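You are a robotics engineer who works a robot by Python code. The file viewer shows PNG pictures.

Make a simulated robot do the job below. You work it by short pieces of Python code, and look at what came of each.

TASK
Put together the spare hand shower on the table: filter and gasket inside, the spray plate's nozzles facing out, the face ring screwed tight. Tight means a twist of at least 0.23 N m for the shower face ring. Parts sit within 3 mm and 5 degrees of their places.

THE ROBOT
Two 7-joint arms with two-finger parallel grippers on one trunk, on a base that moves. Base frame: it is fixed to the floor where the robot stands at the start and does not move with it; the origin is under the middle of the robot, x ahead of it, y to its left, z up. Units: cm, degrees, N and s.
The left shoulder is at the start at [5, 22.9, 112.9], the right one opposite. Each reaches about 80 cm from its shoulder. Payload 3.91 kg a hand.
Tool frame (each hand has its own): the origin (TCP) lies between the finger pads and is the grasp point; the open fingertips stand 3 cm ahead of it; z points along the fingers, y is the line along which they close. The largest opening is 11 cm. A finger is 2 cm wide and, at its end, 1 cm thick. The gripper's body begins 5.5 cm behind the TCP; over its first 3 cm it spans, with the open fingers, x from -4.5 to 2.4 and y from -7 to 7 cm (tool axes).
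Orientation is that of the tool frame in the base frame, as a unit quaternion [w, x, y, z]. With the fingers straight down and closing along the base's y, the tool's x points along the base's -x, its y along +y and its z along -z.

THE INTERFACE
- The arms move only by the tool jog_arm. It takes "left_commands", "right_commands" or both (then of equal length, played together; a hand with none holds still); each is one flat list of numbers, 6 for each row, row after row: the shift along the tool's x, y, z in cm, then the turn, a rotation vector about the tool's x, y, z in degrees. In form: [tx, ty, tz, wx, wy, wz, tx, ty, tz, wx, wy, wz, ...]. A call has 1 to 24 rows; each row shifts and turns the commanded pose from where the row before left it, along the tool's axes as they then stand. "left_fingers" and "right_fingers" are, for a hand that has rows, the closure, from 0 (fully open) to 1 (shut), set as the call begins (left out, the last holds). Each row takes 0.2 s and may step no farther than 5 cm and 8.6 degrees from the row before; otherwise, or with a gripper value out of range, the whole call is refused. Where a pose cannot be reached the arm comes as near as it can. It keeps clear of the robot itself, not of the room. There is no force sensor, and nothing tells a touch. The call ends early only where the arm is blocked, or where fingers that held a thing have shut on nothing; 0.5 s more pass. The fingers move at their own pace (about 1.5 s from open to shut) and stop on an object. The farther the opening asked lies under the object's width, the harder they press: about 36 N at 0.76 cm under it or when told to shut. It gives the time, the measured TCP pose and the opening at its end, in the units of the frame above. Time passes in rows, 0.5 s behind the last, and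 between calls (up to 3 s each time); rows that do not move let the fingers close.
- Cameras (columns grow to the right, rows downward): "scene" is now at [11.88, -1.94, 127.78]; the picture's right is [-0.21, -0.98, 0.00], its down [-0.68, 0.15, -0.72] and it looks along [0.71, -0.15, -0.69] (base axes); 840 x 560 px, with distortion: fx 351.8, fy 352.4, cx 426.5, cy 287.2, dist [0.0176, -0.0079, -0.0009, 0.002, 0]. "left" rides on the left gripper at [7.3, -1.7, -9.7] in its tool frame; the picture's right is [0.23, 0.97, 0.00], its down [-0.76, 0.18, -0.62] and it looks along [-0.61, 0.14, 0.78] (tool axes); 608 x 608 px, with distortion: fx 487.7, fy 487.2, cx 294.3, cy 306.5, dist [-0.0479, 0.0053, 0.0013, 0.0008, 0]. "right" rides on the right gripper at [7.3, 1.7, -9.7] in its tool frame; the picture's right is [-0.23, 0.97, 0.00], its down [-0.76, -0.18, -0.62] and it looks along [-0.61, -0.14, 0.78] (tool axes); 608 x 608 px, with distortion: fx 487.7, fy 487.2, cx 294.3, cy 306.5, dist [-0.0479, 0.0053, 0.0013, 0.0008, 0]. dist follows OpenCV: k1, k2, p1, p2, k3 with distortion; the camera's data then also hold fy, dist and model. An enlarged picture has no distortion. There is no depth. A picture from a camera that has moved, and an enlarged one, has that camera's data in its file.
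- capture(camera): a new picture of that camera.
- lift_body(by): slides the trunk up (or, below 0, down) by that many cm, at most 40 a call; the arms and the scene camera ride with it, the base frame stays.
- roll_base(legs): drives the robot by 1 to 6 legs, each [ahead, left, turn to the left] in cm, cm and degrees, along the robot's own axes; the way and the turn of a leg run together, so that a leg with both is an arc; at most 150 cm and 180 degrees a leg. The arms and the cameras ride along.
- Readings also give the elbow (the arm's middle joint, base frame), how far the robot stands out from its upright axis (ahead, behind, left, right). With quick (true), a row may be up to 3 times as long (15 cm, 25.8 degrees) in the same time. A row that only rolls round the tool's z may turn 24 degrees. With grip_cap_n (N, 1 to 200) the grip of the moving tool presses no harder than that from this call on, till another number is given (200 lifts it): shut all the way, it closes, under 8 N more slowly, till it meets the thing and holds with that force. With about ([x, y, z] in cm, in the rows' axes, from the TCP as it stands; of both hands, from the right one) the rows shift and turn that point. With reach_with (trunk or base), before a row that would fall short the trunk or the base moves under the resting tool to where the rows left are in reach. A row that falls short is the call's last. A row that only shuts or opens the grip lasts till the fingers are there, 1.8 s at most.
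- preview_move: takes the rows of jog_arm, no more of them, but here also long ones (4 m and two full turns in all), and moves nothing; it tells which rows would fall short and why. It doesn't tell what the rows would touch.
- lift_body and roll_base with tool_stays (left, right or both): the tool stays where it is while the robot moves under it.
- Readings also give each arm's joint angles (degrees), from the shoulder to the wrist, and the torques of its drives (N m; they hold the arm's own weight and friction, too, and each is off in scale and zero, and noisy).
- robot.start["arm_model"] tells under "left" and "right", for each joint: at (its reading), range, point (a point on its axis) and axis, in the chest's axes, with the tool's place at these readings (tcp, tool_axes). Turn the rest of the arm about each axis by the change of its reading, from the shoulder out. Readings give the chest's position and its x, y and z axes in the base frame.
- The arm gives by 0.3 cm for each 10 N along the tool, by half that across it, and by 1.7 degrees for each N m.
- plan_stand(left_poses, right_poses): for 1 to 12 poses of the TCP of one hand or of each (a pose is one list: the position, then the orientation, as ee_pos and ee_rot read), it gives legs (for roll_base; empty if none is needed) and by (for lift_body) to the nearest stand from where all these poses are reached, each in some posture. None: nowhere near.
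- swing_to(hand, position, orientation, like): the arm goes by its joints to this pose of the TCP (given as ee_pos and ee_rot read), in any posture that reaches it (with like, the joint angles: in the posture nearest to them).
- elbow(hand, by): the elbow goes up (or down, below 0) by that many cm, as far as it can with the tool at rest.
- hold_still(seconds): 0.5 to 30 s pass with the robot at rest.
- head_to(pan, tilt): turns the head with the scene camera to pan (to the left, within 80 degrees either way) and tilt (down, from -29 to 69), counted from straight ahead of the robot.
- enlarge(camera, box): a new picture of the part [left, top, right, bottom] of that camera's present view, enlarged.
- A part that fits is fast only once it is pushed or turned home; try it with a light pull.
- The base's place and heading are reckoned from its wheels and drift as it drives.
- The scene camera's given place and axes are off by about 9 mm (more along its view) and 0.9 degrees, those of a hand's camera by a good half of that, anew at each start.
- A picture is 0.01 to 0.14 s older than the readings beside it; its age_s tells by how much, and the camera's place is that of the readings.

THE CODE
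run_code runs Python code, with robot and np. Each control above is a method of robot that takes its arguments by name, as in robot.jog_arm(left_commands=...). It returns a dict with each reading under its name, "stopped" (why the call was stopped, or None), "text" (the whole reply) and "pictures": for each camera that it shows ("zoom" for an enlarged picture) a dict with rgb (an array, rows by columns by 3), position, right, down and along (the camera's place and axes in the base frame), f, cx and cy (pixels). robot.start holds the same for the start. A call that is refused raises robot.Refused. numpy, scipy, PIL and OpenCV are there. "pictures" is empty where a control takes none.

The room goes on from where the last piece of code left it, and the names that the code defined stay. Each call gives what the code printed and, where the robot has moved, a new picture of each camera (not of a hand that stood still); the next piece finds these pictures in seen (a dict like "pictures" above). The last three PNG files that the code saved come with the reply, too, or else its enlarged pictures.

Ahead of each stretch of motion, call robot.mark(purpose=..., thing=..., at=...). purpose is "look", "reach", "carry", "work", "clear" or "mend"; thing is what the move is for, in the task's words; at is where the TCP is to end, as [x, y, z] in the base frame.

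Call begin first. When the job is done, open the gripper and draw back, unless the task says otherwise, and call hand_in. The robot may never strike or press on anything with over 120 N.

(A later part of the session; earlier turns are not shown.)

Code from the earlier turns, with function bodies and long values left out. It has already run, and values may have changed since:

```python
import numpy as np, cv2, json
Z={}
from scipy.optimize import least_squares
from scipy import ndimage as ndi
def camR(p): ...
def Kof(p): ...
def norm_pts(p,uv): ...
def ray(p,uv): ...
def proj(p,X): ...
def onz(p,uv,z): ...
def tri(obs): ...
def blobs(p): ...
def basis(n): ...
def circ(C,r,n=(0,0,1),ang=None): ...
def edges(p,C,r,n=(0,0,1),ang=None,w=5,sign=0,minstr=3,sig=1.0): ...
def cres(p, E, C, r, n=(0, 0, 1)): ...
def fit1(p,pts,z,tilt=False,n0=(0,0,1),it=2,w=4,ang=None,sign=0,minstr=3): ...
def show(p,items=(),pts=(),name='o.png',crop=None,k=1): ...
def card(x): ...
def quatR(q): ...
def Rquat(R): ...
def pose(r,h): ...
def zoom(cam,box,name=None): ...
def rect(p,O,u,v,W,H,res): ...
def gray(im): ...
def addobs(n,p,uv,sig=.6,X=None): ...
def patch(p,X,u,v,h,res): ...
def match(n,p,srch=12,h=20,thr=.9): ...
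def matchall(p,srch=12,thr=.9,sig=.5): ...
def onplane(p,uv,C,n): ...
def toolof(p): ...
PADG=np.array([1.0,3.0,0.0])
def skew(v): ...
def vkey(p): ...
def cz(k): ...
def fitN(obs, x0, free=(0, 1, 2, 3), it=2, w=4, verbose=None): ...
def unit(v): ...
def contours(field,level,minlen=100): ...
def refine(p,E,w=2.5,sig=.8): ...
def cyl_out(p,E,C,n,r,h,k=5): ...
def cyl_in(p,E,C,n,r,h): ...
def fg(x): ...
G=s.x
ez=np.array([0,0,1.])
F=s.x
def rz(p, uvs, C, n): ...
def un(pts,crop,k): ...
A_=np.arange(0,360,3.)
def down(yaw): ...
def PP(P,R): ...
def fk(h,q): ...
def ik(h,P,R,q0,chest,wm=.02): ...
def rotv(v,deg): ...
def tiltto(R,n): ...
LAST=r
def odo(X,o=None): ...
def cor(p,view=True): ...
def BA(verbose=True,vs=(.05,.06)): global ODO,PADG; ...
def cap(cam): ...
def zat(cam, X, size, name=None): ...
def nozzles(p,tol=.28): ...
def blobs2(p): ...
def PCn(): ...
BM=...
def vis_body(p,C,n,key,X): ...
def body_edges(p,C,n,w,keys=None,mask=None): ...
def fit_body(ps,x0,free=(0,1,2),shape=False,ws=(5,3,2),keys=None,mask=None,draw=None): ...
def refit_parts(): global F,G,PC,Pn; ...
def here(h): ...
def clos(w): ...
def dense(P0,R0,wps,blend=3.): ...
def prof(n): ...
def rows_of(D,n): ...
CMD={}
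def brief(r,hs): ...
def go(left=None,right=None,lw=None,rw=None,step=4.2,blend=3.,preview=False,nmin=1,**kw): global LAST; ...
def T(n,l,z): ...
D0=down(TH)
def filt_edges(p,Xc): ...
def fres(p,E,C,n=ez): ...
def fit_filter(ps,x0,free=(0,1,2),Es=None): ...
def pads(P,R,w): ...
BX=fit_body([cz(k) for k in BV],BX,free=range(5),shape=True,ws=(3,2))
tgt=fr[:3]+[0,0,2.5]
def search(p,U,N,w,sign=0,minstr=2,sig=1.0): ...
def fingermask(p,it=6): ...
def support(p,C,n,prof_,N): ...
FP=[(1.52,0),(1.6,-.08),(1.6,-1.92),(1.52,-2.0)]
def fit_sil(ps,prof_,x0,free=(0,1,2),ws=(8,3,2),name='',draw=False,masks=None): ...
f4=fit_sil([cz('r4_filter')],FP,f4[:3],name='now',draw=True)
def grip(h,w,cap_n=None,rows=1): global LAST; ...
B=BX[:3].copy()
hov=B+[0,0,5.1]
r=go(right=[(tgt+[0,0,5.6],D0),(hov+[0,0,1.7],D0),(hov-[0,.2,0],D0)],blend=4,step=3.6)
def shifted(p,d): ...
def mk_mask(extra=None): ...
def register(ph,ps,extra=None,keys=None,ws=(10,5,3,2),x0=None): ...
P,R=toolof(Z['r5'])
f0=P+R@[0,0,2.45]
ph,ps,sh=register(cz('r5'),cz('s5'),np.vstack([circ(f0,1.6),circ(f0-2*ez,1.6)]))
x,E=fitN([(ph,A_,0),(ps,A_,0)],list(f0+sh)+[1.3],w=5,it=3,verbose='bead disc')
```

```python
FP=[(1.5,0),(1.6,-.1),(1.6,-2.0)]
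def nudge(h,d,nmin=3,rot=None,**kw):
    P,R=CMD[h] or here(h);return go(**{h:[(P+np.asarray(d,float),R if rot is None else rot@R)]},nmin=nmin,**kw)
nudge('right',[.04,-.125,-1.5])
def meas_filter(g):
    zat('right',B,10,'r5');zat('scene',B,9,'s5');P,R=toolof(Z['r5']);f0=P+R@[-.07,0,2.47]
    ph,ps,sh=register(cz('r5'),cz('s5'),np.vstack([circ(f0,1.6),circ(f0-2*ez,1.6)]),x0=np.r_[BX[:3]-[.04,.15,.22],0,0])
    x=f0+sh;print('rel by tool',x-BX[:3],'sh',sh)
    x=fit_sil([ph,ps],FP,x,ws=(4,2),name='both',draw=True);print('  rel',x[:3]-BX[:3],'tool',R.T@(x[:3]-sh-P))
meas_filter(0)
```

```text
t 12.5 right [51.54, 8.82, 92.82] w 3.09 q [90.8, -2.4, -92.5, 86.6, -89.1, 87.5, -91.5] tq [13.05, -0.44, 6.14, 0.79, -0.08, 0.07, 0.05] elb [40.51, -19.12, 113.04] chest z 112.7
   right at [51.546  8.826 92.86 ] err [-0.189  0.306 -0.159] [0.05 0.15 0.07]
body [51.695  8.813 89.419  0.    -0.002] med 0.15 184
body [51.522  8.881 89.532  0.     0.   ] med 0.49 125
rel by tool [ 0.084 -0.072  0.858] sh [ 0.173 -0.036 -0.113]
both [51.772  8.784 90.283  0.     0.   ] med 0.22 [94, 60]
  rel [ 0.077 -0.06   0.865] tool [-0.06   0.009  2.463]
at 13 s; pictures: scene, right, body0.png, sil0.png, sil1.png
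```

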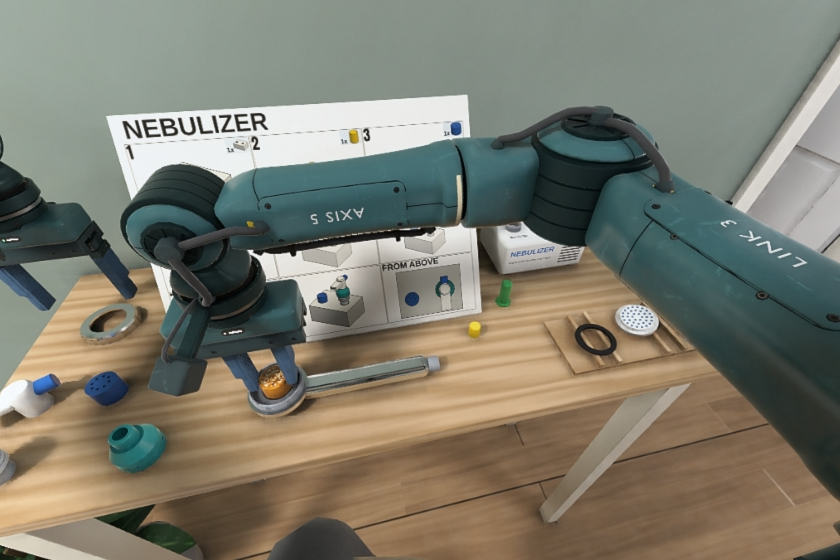

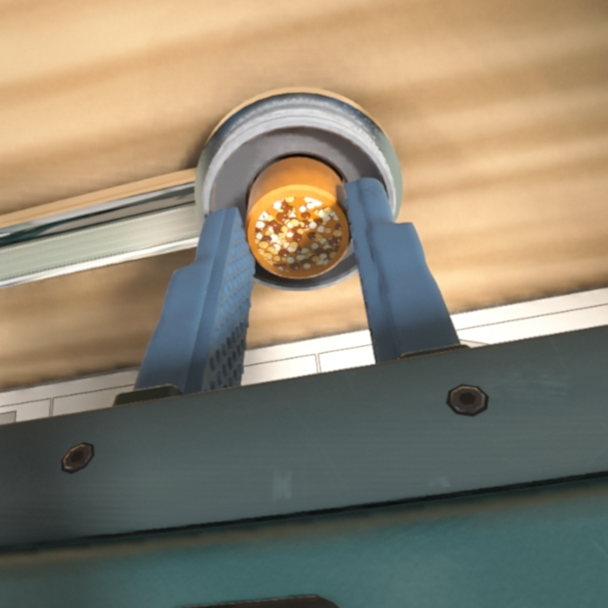

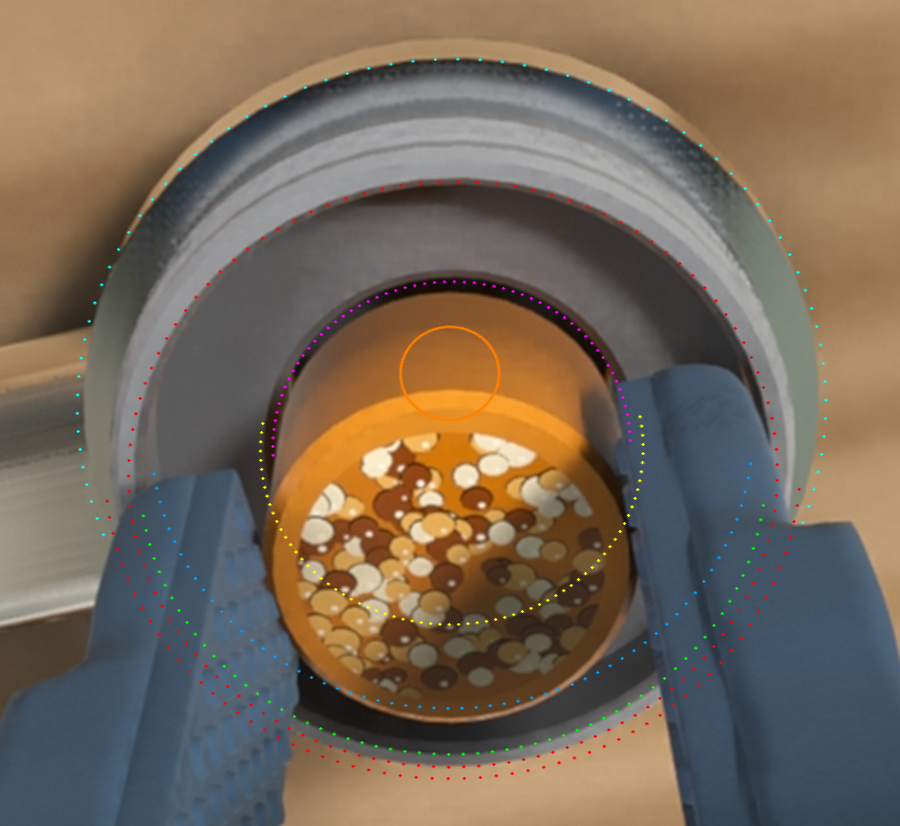

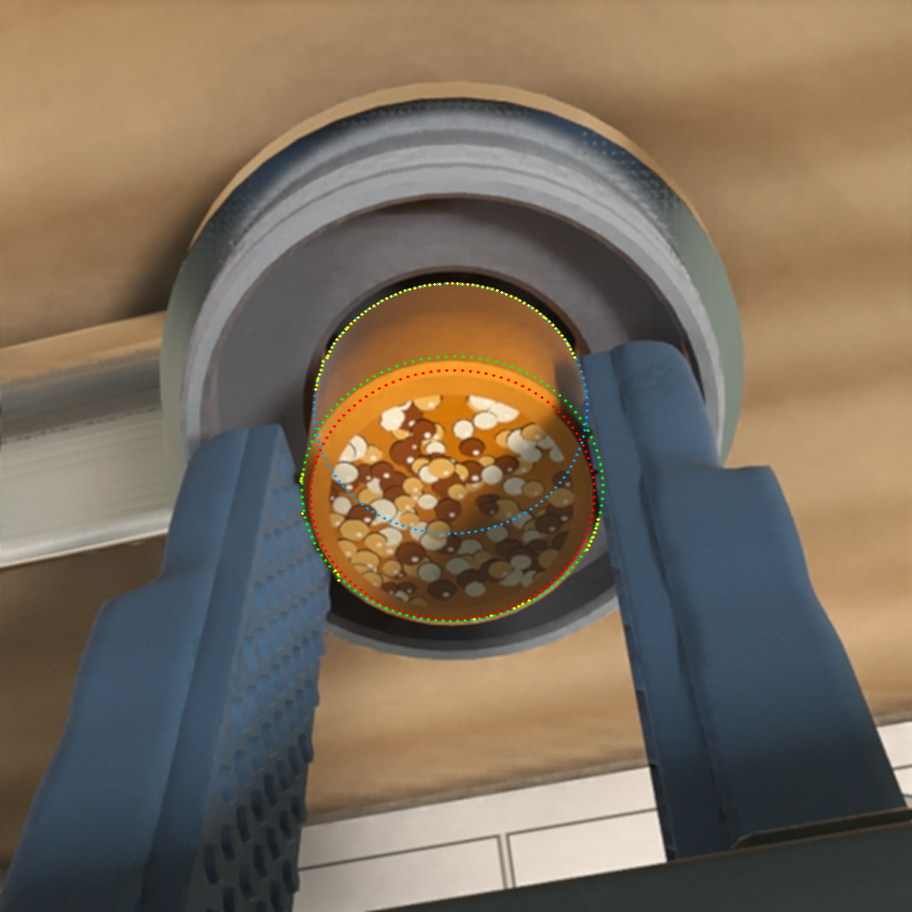

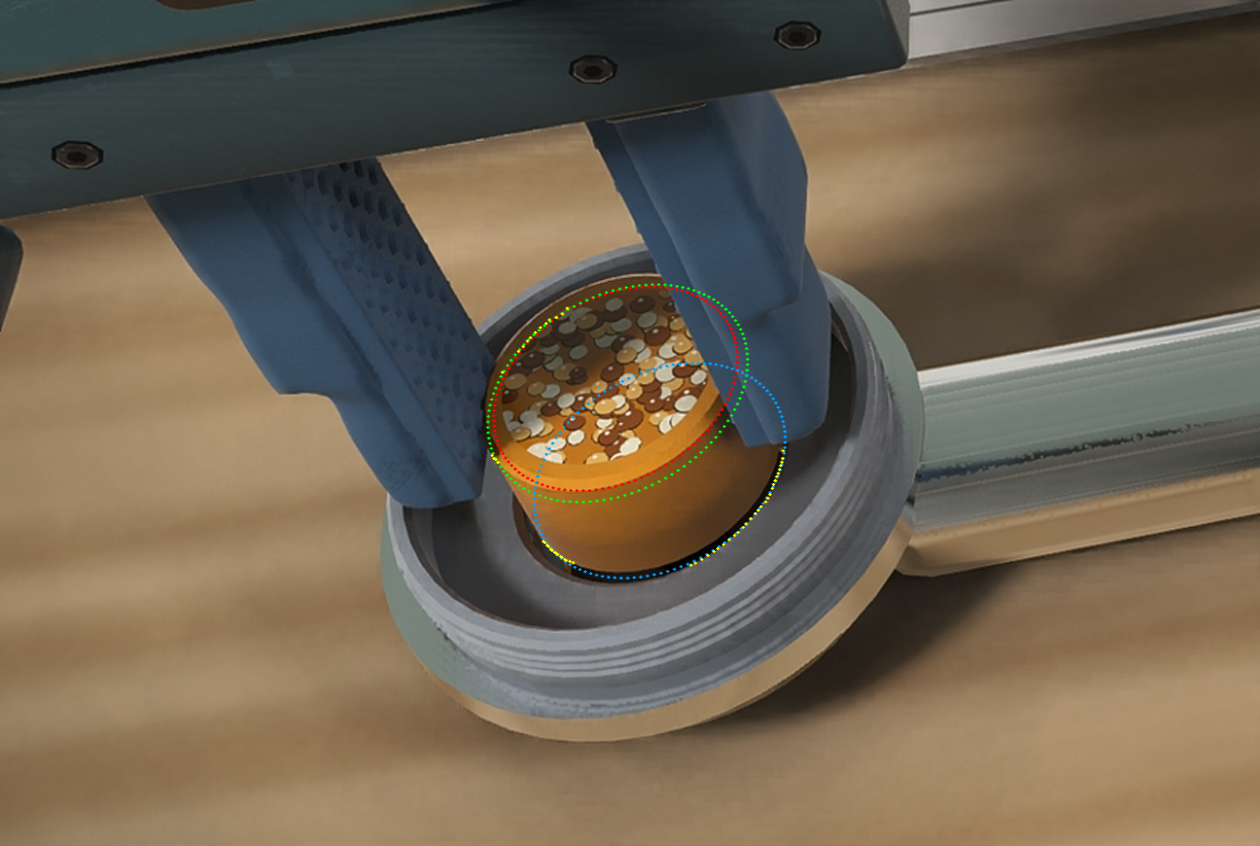

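```python
def gradimgs(p,sig=1.3):
    im=p['rgb'].astype(np.float32);return ndi.gaussian_filter(im,(sig,sig,0),order=(0,1,0)),ndi.gaussian_filter(im,(sig,sig,0),order=(1,0,0))
def gridfit(views,rng=.45,st=.03):
    # views: list of (picture, model points, tangents); best common 3D shift by edge strength
    pre=[]
    for p,X,Tn in views:
        U=proj(p,X);t=proj(p,X+.01*Tn)-U;t/=np.linalg.norm(t,axis=1,keepdims=True);N=np.c_[t[:,1],-t[:,0]]
        J=np.stack([((proj(p,X+.1*e)-proj(p,X-.1*e))*N).sum(1)/.2 for e in np.eye(3)],1);gx,gy=gradimgs(p);s=np.arange(-90,90.01,.5);q=U[:,None]+s[None,:,None]*N[:,None]
        g=np.sqrt(sum((ndi.map_coordinates(gx[...,c],[q[...,1],q[...,0]],order=1)*N[:,:1]+ndi.map_coordinates(gy[...,c],[q[...,1],q[...,0]],order=1)*N[:,1:])**2 for c in range(3)))
        pre.append((J,g/(g+8)))
    J=np.vstack([a for a,b in pre]);Gm=np.vstack([b for a,b in pre]);best=np.zeros(3);ar=np.arange(len(J))
    for rg,s_ in ((rng,st),(st*1.5,st/4)):
        a=np.arange(-rg,rg+1e-6,s_);Dl=best+np.stack(np.meshgrid(a,a,a),-1).reshape(-1,3);sc=np.concatenate([Gm[ar,np.clip(np.rint((d@J.T+90)*2).astype(int),0,360)].mean(1) for d in np.array_split(Dl,10)]);best=Dl[sc.argmax()]
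    return best,sc.max()
def body_pts(p,C,n,mask=None,keys=None):
    Xs=[]
    for k in (keys or BM):
        X=circ(C+n*BM[k][1],BM[k][0],n);ok=vis_body(p,C,n,k,X)
        if mask is not None: ok&=mask(p,X)
        Xs.append(X[ok])
    X=np.vstack(Xs);return p,X,np.cross(n,X-C)
def register(ph,ps,extra=None,keys=None,guess=(0,0,0)):
    m=mk_mask(extra);a=fit_body([ps],BX,free=(0,1),mask=m,keys=keys,ws=(4,2))
    C=BX[:3]-guess;d,sc=gridfit([body_pts(ph,C,ez,m,keys)]);b=fit_body([ph],np.r_[C+d,0,0],mask=m,keys=keys,ws=(2,2),draw=[0])
    return shifted(ph,BX[:3]-b[:3]),shifted(ps,BX[:3]-a[:3]),BX[:3]-b[:3]
def meas_filter(new=True):
    if new: zat('right',B,10,'r5');zat('scene',B,9,'s5')
    P,R=toolof(Z['r5']);f0=P+R@[-.07,0.007,2.47]
    ph,ps,sh=register(cz('r5'),cz('s5'),np.vstack([circ(f0,1.6),circ(f0-2*ez,1.6)]),guess=[.04,.15,.22])
    x=f0+sh;print('rel by tool',x-BX[:3],'sh',sh)
    x=fit_sil([ph,ps],FP,x,ws=(3,2),name='both',draw=True);print('  rel',x[:3]-BX[:3],'tool',R.T@(x[:3]-sh-P))
meas_filter(False)
```

```text
body [51.695  8.813 89.419  0.    -0.002] med 0.15 184
body [51.59   8.844 89.222  0.     0.   ] med 0.15 190
rel by tool [ 0.018 -0.029  1.168] sh [0.105 0.001 0.197]
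both [51.667  8.836 90.714  0.     0.   ] med 0.48 [131, 56]
  rel [-0.028 -0.008  1.295] tool [-0.02   0.014  2.343]
at 13 s; pictures: body0.png, sil0.png, sil1.png
```

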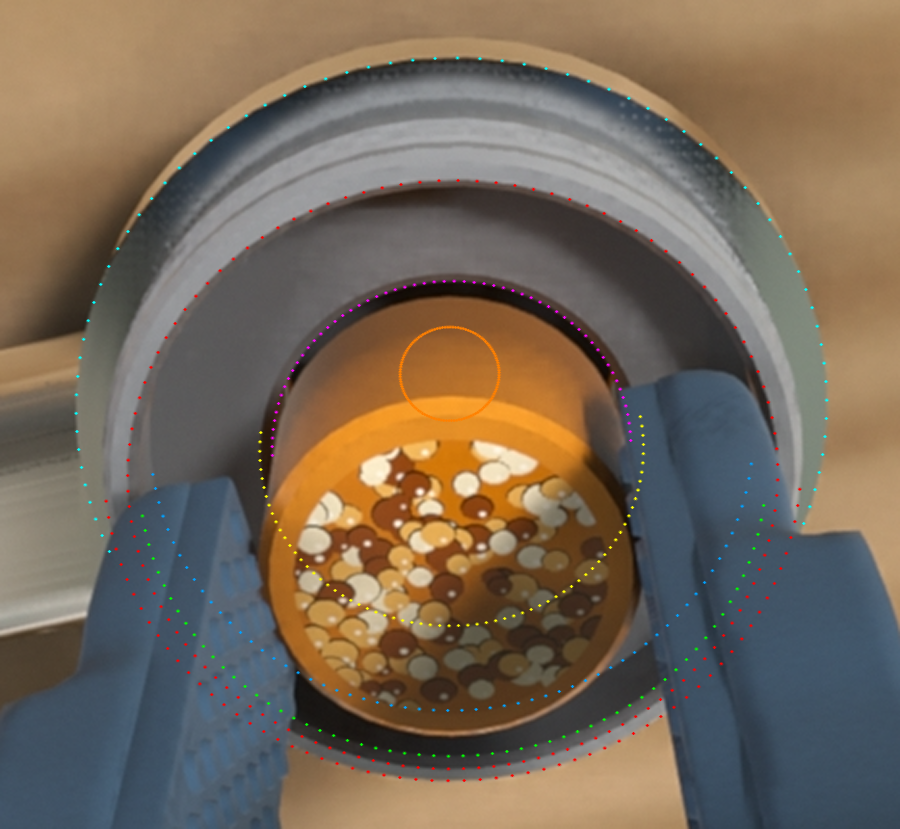

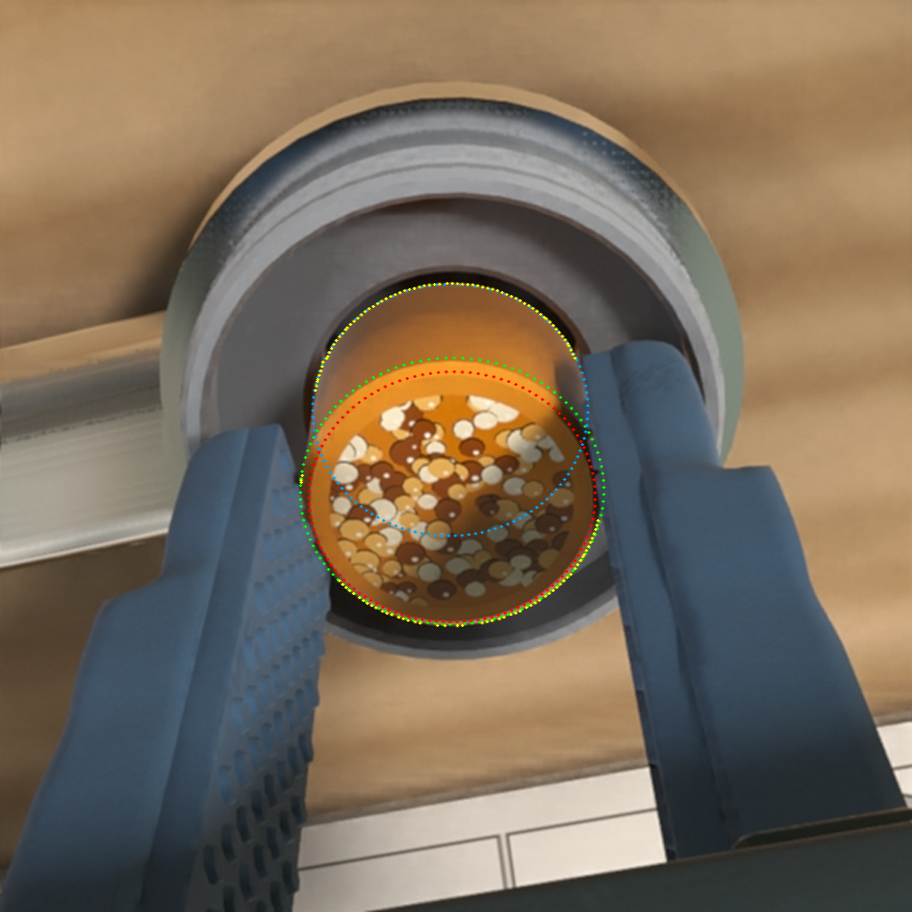

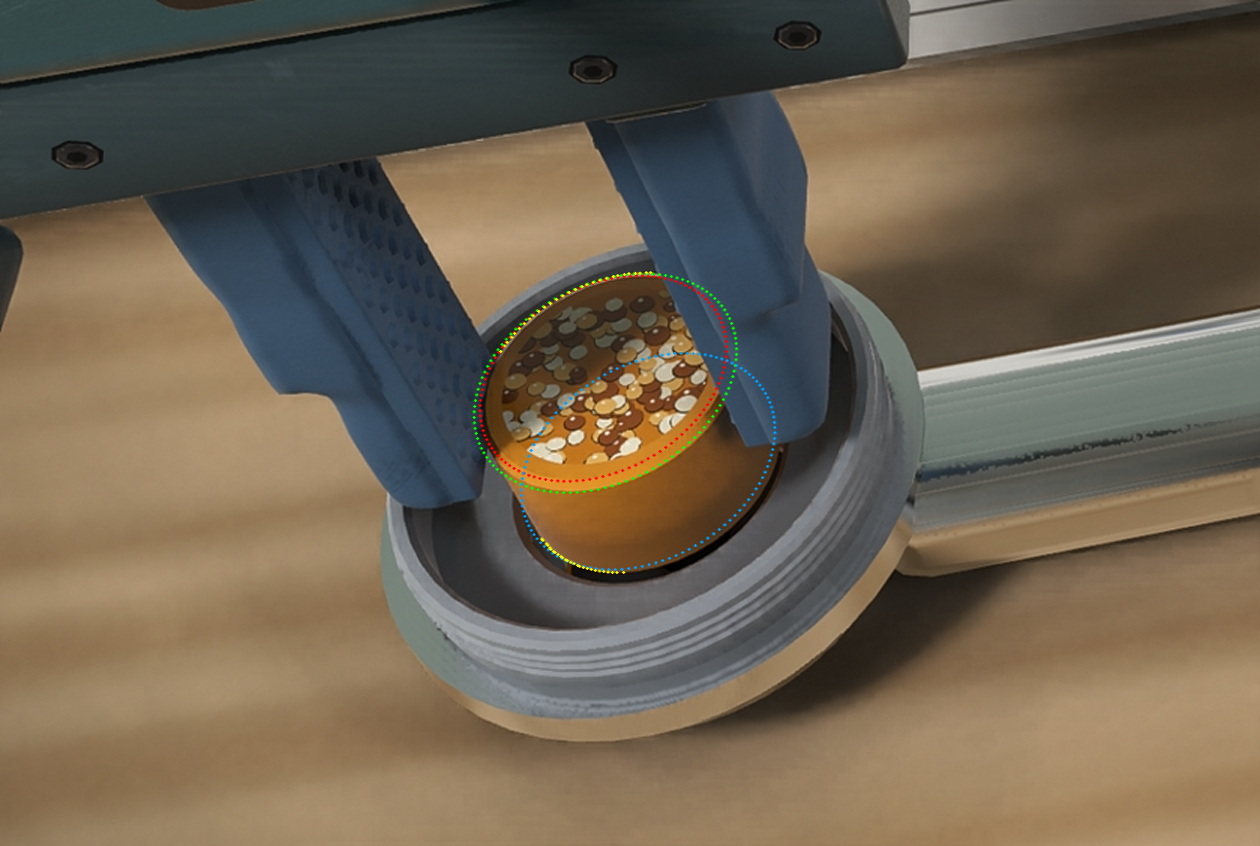

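```python
nudge('right',[0,0,-.55],nmin=2)
robot.mark(purpose='clear',thing='filter',at=[51.7,8.8,96])
r=grip('right',4.4)
zat('right',B,10,'r6');zat('scene',B,9,'s6');print(CMD['right'][0])
```

```text
t 13.3 right [51.62, 8.75, 92.5] w 3.09 q [90.4, -2.4, -92.8, 86.4, -89.5, 87.2, -91.7] tq [12.64, -0.25, 5.85, 0.79, -0.12, 0.05, 0.04] elb [40.49, -19.16, 113.09] chest z 112.7
   right at [51.682  8.729 92.436] err [-0.053  0.21  -0.033] [0.08 0.08 0.14]
t 13.9 right [51.62, 8.75, 92.46] w 4.4 q [90.4, -2.4, -92.8, 86.4, -89.5, 87.2, -91.7] tq [13.18, -0.49, 6.15, 0.54, 0.01, 0.12, 0.01] elb [40.49, -19.16, 113.09] chest z 112.7
[51.735  8.52  92.469]
at 14 s; pictures: scene, right, 120_zoom.png, 122_zoom.png
```

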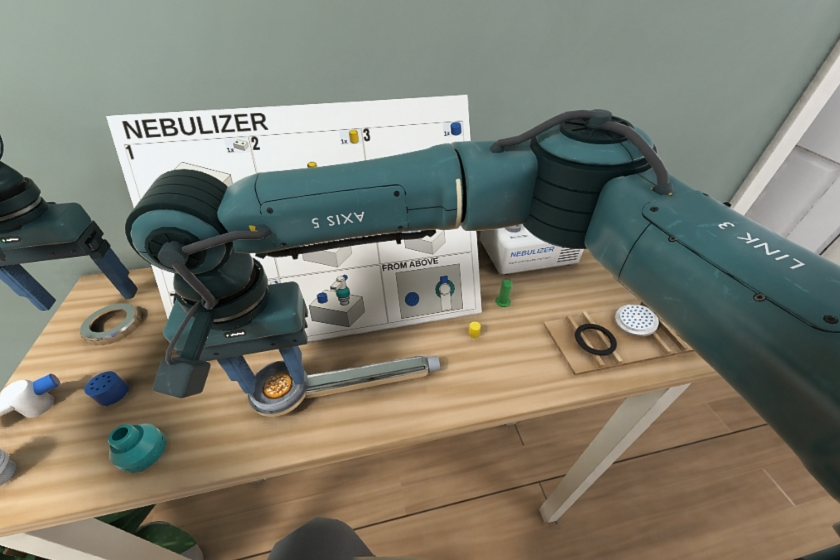

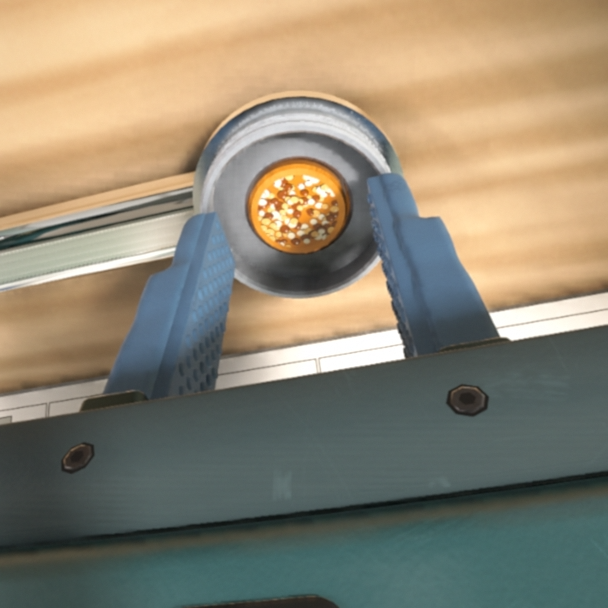

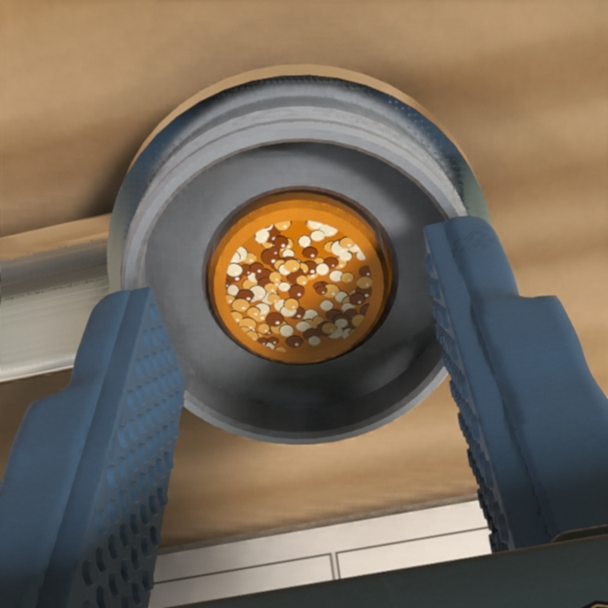

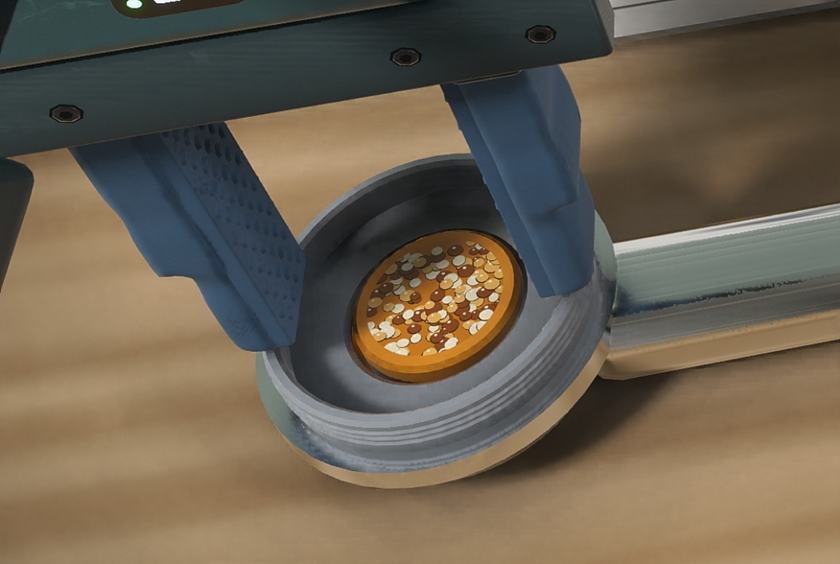

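```python
KEYS=['rim','cham','ledge','head','out']
ph,ps,sh=register(cz('r6'),cz('s6'),keys=KEYS,guess=[.04,.1,.2]);P,R=toolof(Z['r6']);print('tcp rel',P+sh-BX[:3])
x,E=fitN([(ph,A_,0),(ps,A_,0)],list(BX[:3]-[0,0,.75])+[1.25],w=6,it=3,verbose='bead disc');print('filter top rel',x[:3]-BX[:3])
def gasket_edges(p,C):
    im=ndi.gaussian_filter(p['rgb'].astype(float),(1,1,0));return im
def fit_gasket(ps,x0,free=(0,1,2),ws=(8,3,2),name='gasket',draw=False,shape=False,inner=True):
    global GS
    x=np.array(list(x0)+[0,0][:5-len(x0)],float);free=list(free);t=np.radians(np.arange(0,360,2.));N=np.c_[np.cos(t),np.sin(t)];Ms=[fingermask(p) for p in ps];g=GS.copy()
    def sup(p,v,g,Nn,inn):
        n=unit([v[3],v[4],1])
        if not inn: return support(p,v[:3],n,[(g[0],0),(g[0],-g[2])],Nn)
        a,b=support(p,v[:3],n,[(g[1],0)],Nn),support(p,v[:3],n,[(g[1],-g[2])],Nn);m=a[0]<b[0];return np.where(m,a[0],b[0]),np.where(m[:,None],a[1],b[1])
    for w in ws:
        obs=[]
        for p,M in zip(ps,Ms):
            for inn in ((0,1) if inner else (0,)):
                _,U=sup(p,x,g,N,inn);E,ok=search(p,U,N,w,sign=-1 if inn else 1);ui=np.clip(U.round().astype(int),0,[M.shape[1]-1,M.shape[0]-1]);ok&=~M[ui[:,1],ui[:,0]];obs.append((p,E[ok],N[ok],inn))
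        def f(y):
            v=x.copy();v[free]=y[:len(free)];gg=y[len(free):] if shape else g;return np.concatenate([(E*Nn).sum(1)-sup(p,v,gg,Nn,inn)[0] for p,E,Nn,inn in obs if len(E)])
        s=least_squares(f,np.r_[x[free],g if shape else []],loss='soft_l1' if w>4 else 'cauchy',f_scale=.6,x_scale=.1);x[free]=s.x[:len(free)]
        if shape: g=s.x[len(free):]
    print(name,x,g,'med',np.median(abs(s.fun)).round(2),[len(o[1]) for o in obs])
    if draw:
        n=unit([x[3],x[4],1])
        for i,p in enumerate(ps): show(p,pts=[sup(p,x,g,N,0)[1],sup(p,x,g,N,1)[1]],name=f'sil{i}.png',k=1.5)
    return x
GS=G[5:8].copy()
p=cor(zat('scene',G[:3],7,'s6_g'));g6=fit_gasket([p],G[:3],(0,1));print(G)
```

```text
body [51.716  8.886 89.419  0.    -0.002] med 0.64 87
body [51.733  8.75  89.195  0.     0.   ] med 0.14 208
tcp rel [-0.052 -0.024  3.211]
bead disc [51.67   8.81  88.683  1.229  0.     0.   ] med 0.69 [85, 50]
filter top rel [-0.025 -0.035 -0.736]
gasket [ 38.802 -31.007  87.809   0.      0.   ] [2.678 1.988 0.312] med 0.25 [139, 130]
[ 38.827 -31.036  87.809   0.009  -0.014   2.678   1.988   0.312]
at 14 s; pictures: body0.png
```

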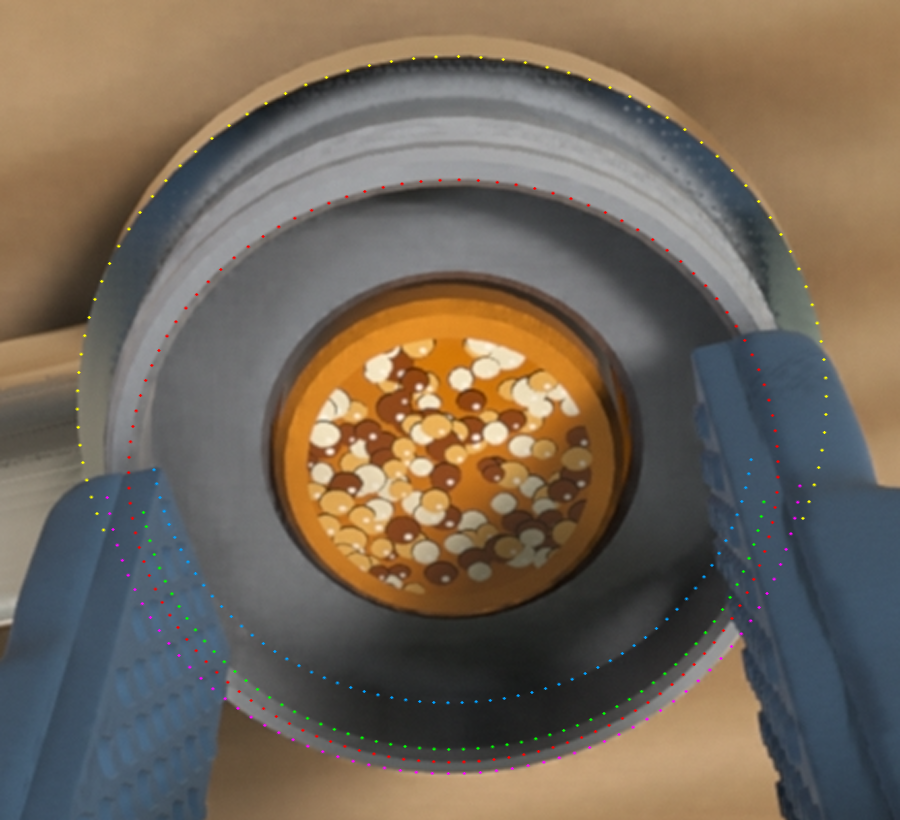

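```python
OFFR=np.array([0,.33,.07]);gh=g6[:3]+[0,0,3.8]-OFFR
robot.mark(purpose='reach',thing='gasket',at=[38.8,-31.0,90.6])
P0=CMD['right'][0]
r=go(right=[(P0+[0,0,3.5],D0),(gh+[0,0,3.5],D0),(gh,D0)],rw=6.6,blend=5,step=4.4)
zat('right',g6[:3],10,'r7');zat('scene',g6[:3],9,'s7');P,R=toolof(Z['r7'])
x=fit_gasket([cz('r7')],g6[:3]-[.05,.1,0],ws=(16,8,3,2),draw=True);print('in tool',R.T@(x[:3]-P))
```

```text
t 17.4 right [38.83, -31.19, 91.57] w 6.58 q [89.2, 73.4, -93.4, 120.0, -92.3, 86.5, -133.9] tq [7.94, -0.86, 5.4, 0.62, -0.08, 0.05, -0.02] elb [11.85, -44.6, 112.4] chest z 112.8
   right at [ 38.838 -31.361  91.511] err [ 0.036 -0.024 -0.028] [-0.07  0.03  0.11]
gasket [ 38.62  -31.251  87.595   0.      0.   ] [2.678 1.988 0.312] med 0.29 [180, 148]
in tool [0.24  0.05  3.916]
at 17 s; pictures: scene, right, sil0.png
```

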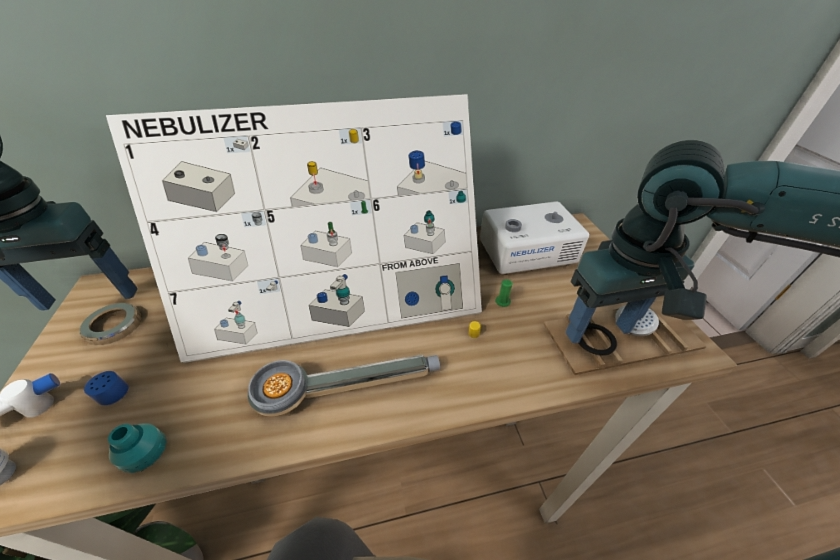

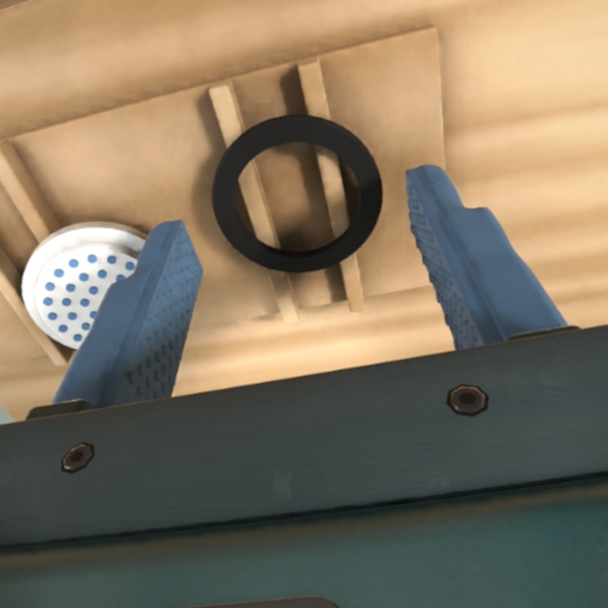

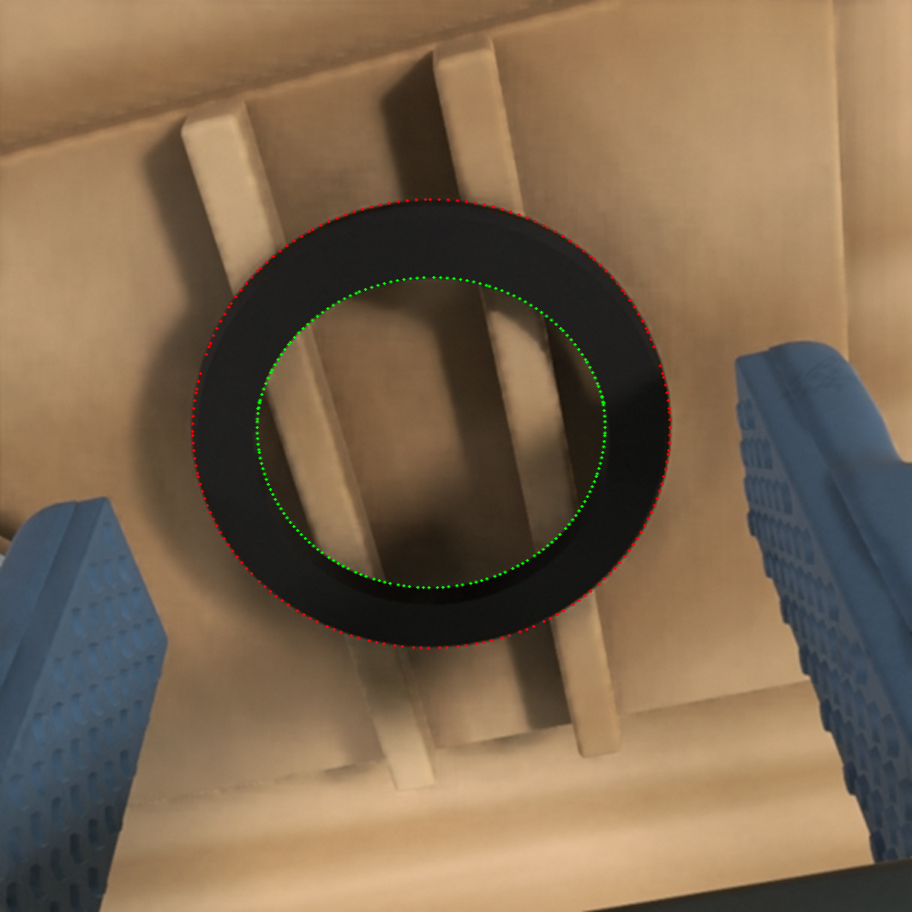

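```python
g7=fit_gasket([cz('s7')],g6[:3],(0,1),ws=(5,3,2));ps=cz('s7')
gt=R.T@(x[:3]-P);camt=R.T@(cz('r7')['position']-P)
def padlines(P,R,w):
    t=np.linspace(0,1,9)[:,None];out=[]
    for sy in (1,-1):
        y=sy*(w/2+PADG[2]);c=[np.array([sx*PADG[0],y,z]) for sx,z in ((1,1.5),(1,PADG[1]),(-1,PADG[1]),(-1,1.5))]
        out+=[c[i]+t*(c[i+1]-c[i]) for i in range(3)]
    return P+np.vstack(out)@R.T
its=[]
for k in (1,1.015):
    g_=camt+(gt-camt)*k;its.append(padlines(g7[:3]-R@g_,R,6.6));print(g_)
c=proj(ps,np.vstack(its));lo=c.min(0).astype(int)-30;hi=c.max(0).astype(int)+30
show(ps,its,name='a.png',crop=[*lo,*hi],k=3);print(lo,proj(ps,pads(g7[:3]-R@gt,R,6.6)))
show(cz('r7'),[padlines(P,R,6.6)],name='b.png',crop=[0,200,608,480],k=2)
fit_gasket([cz('r7')],x[:3],(0,1),ws=(3,2),shape=True)
```

```text
gasket [ 38.801 -31.007  87.809   0.      0.   ] [2.678 1.988 0.312] med 0.26 [89, 94]
[0.24  0.05  3.916]
[0.136 0.028 4.127]
[246 116] [[323.207 312.032]
 [596.848 259.014]
 [276.991 242.672]
 [543.906 192.702]]
gasket [ 38.607 -31.245  87.595   0.      0.   ] [2.683 1.969 0.249] med 0.22 [180, 146]
at 17 s; pictures: a.png, b.png
```

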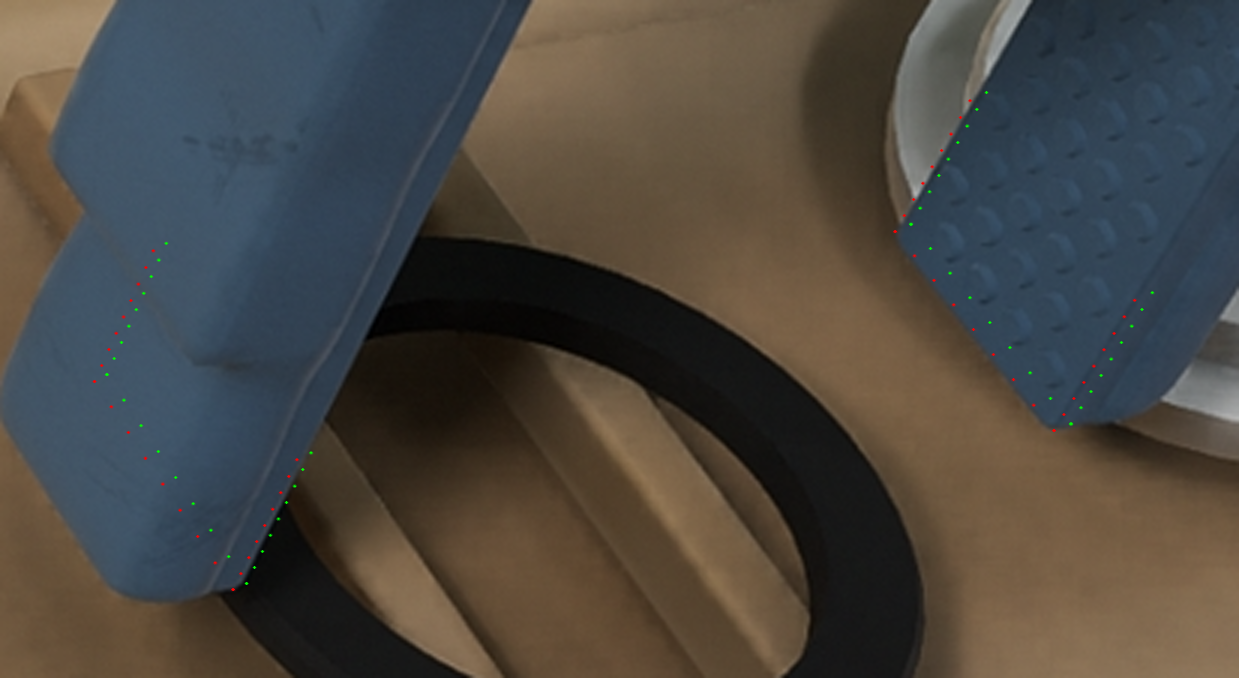

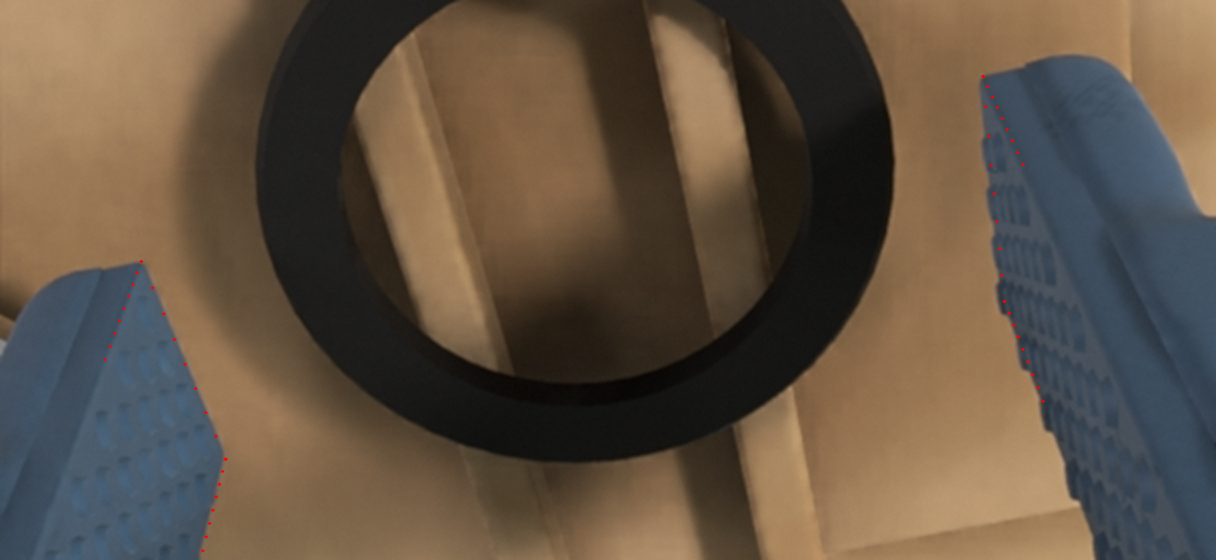

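```python
p=cor(zat('scene',BX[:3],6,'s7b'));a=fit_body([p],BX,free=(0,1),keys=KEYS,ws=(6,3,2))
nudge('right',D0@[.21,.04,1.25])
zat('right',g6[:3],10,'r8');P,R=toolof(Z['r8'])
x=fit_gasket([cz('r8')],P+R@[0,0,2.7],ws=(10,3,2));gt=R.T@(x[:3]-P);print('in tool',gt)
assert abs(gt[0])<.2 and abs(gt[1])<.2 and 2.58<gt[2]<2.75
r=grip('right',0,7)
zat('right',g6[:3],10,'r8');P,R=toolof(Z['r8'])
x=fit_gasket([cz('r8')],P+R@[0,0,2.7],ws=(10,3,2),draw=True);gt=R.T@(x[:3]-P);print('in tool',gt)
show(zat('scene',g6[:3],9,'s8'),name='a.png')
```

```text
body [51.796  8.755 89.419  0.    -0.002] med 0.14 317
t 18.3 right [38.64, -31.16, 90.14] w 6.58 q [87.5, 73.7, -94.2, 120.3, -94.0, 84.7, -133.6] tq [8.05, -0.24, 5.41, 0.89, -0.03, 0.1, 0.03] elb [11.82, -44.26, 112.18] chest z 112.8
   right at [ 38.655 -31.191  90.408] err [0.043 0.049 0.119] [ 0.05 -0.01  0.09]
gasket [ 38.693 -31.122  87.86    0.      0.   ] [2.678 1.988 0.312] med 0.38 [174, 117]
in tool [-0.018  0.074  2.548]
Traceback (most recent call last):
  File "code34", line 6, in <module>
    assert abs(gt[0])<.2 and abs(gt[1])<.2 and 2.58<gt[2]<2.75
           ^^^^^^^^^^^^^^^^^^^^^^^^^^^^^^^^^^^^^^^^^^^^^^^^^^^
AssertionError
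at 18 s; pictures: scene, right, 134_zoom.png, 138_zoom.png
```

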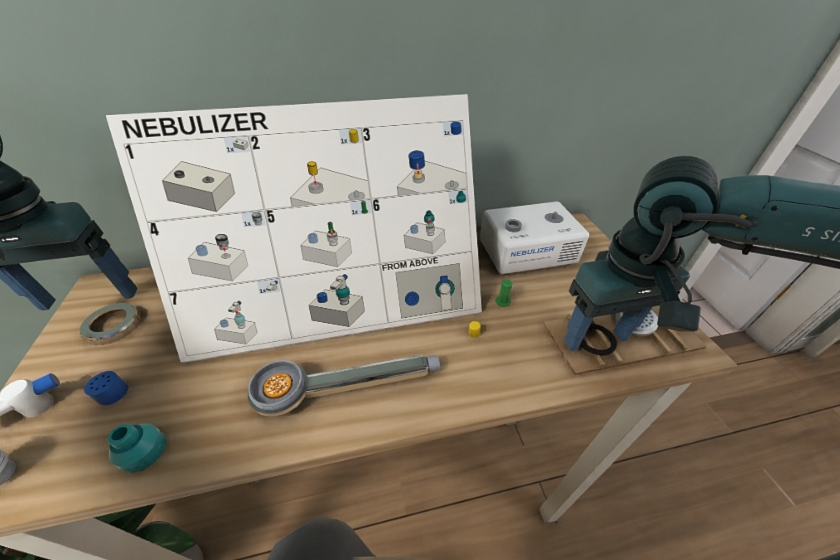

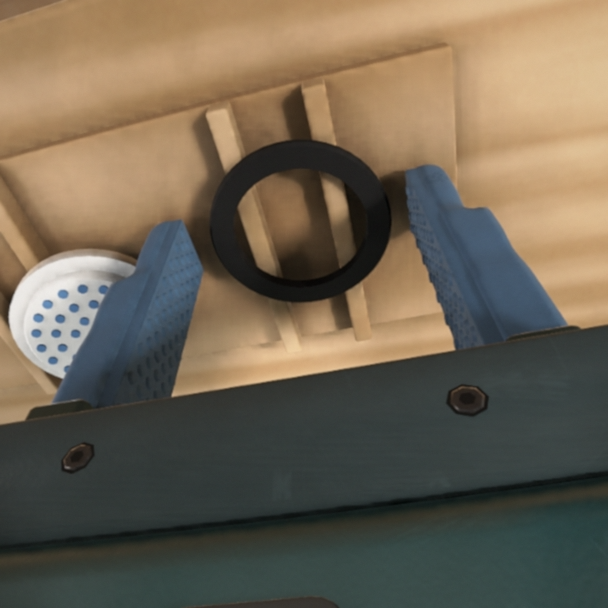

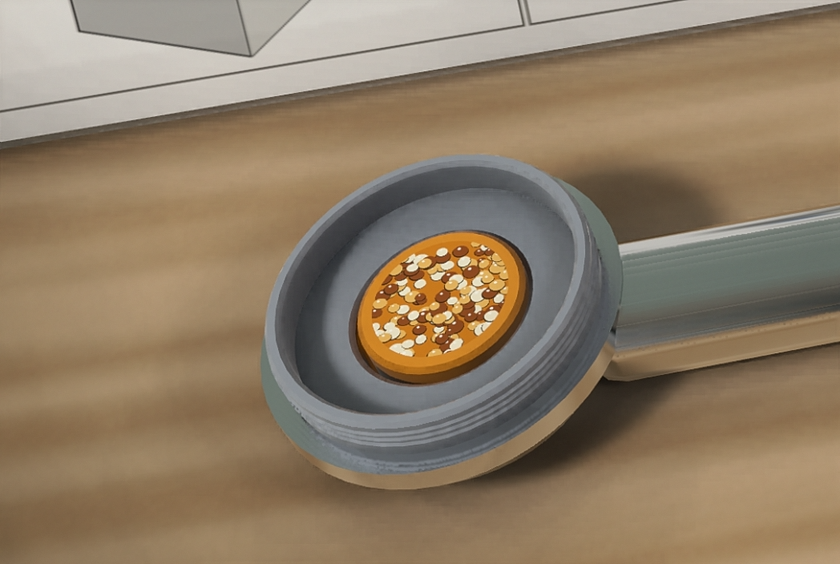

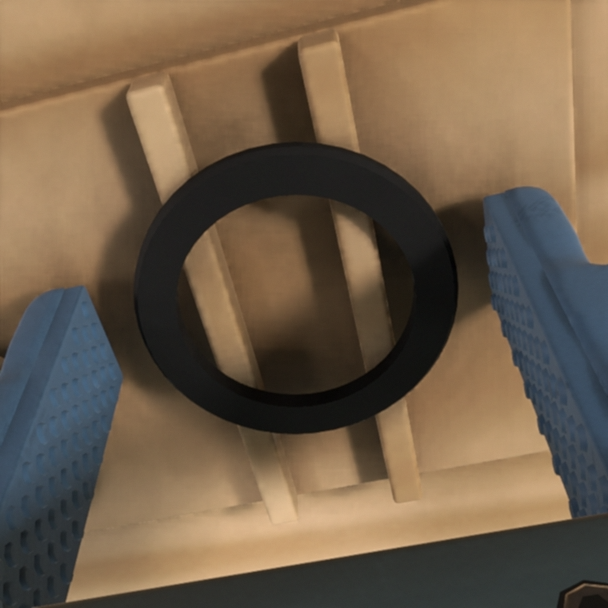

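```python
BX[:2]=a[:2];B=BX[:3].copy()
r=grip('right',0,7)
assert 5.0<r['right_width']<5.6
zat('right',g6[:3],10,'r8');P,R=toolof(Z['r8'])
x=fit_gasket([cz('r8')],P+R@[0,0,2.6],ws=(10,3,2));gt=R.T@(x[:3]-P);print('in tool',gt)
robot.mark(purpose='carry',thing='gasket',at=[51.8,8.8,92.5])
P0=CMD['right'][0];hov=B+[0,0,3.75]-OFFR
r=go(right=[(P0+[0,0,5],D0),(hov+[0,0,2.3],D0),(hov,D0)],blend=4,step=4)
def meas_gasket(new=True):
    if new: zat('right',B,10,'r9');zat('scene',B,9,'s9')
    P,R=toolof(Z['r9']);f0=P+R@(gt+[-.03,0,.06])
    ph,ps,sh=register(cz('r9'),cz('s9'),np.vstack([circ(f0,2.7),circ(f0-.3*ez,2.7)]),keys=KEYS,guess=[.04,.1,.2])
    x=f0+sh;print('rel by tool',x-BX[:3],'sh',sh,'tips above rim',(P+sh-BX[:3])[2]-3)
    x=fit_gasket([ph,ps],x,ws=(4,2),name='both',draw=True);print('  rel',x[:3]-BX[:3],'tool',R.T@(x[:3]-sh-P))
    y=fit_gasket([ph,ps],x,free=range(5),ws=(3,2),name='tilt');print('  rel',y[:3]-BX[:3])
meas_gasket()
```

```text
t 19.7 right [38.63, -31.16, 90.13] w 5.31 q [87.5, 73.7, -94.2, 120.3, -94.0, 84.6, -133.6] tq [8.34, -0.25, 5.55, 0.98, 0.01, 0.14, 0.0] elb [11.82, -44.26, 112.18] chest z 112.8
gasket [ 38.677 -31.195  87.843   0.      0.   ] [2.678 1.988 0.312] med 0.27 [135, 119]
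in tool [-0.027 -0.01   2.555]
t 23.3 right [51.59, 8.68, 93.17] w 5.28 q [91.1, -2.3, -92.5, 86.6, -88.8, 87.5, -91.6] tq [12.91, 0.01, 6.07, 0.78, -0.09, 0.05, 0.04] elb [40.44, -19.0, 113.35] chest z 112.83
   right at [51.587  8.659 93.143] err [-0.209  0.234  0.045] [-0.01  0.15  0.09]
body [51.798  8.759 89.419  0.    -0.002] med 0.18 96
body [51.689  8.73  89.305  0.     0.   ] med 0.13 75
rel by tool [-0.057 -0.097  1.223] sh [0.107 0.025 0.113] tips above rim 0.8381379767036066
both [51.697  8.673 90.725  0.     0.   ] [2.678 1.988 0.312] med 0.5 [132, 169, 81, 155]
  rel [-0.099 -0.082  1.307] tool [-0.012 -0.007  2.532]
tilt [51.687  8.676 90.763  0.017 -0.003] [2.678 1.988 0.312] med 0.2 [131, 172, 96, 172]
  rel [-0.108 -0.079  1.345]
at 23 s; pictures: scene, right, body0.png, sil0.png, sil1.png
```

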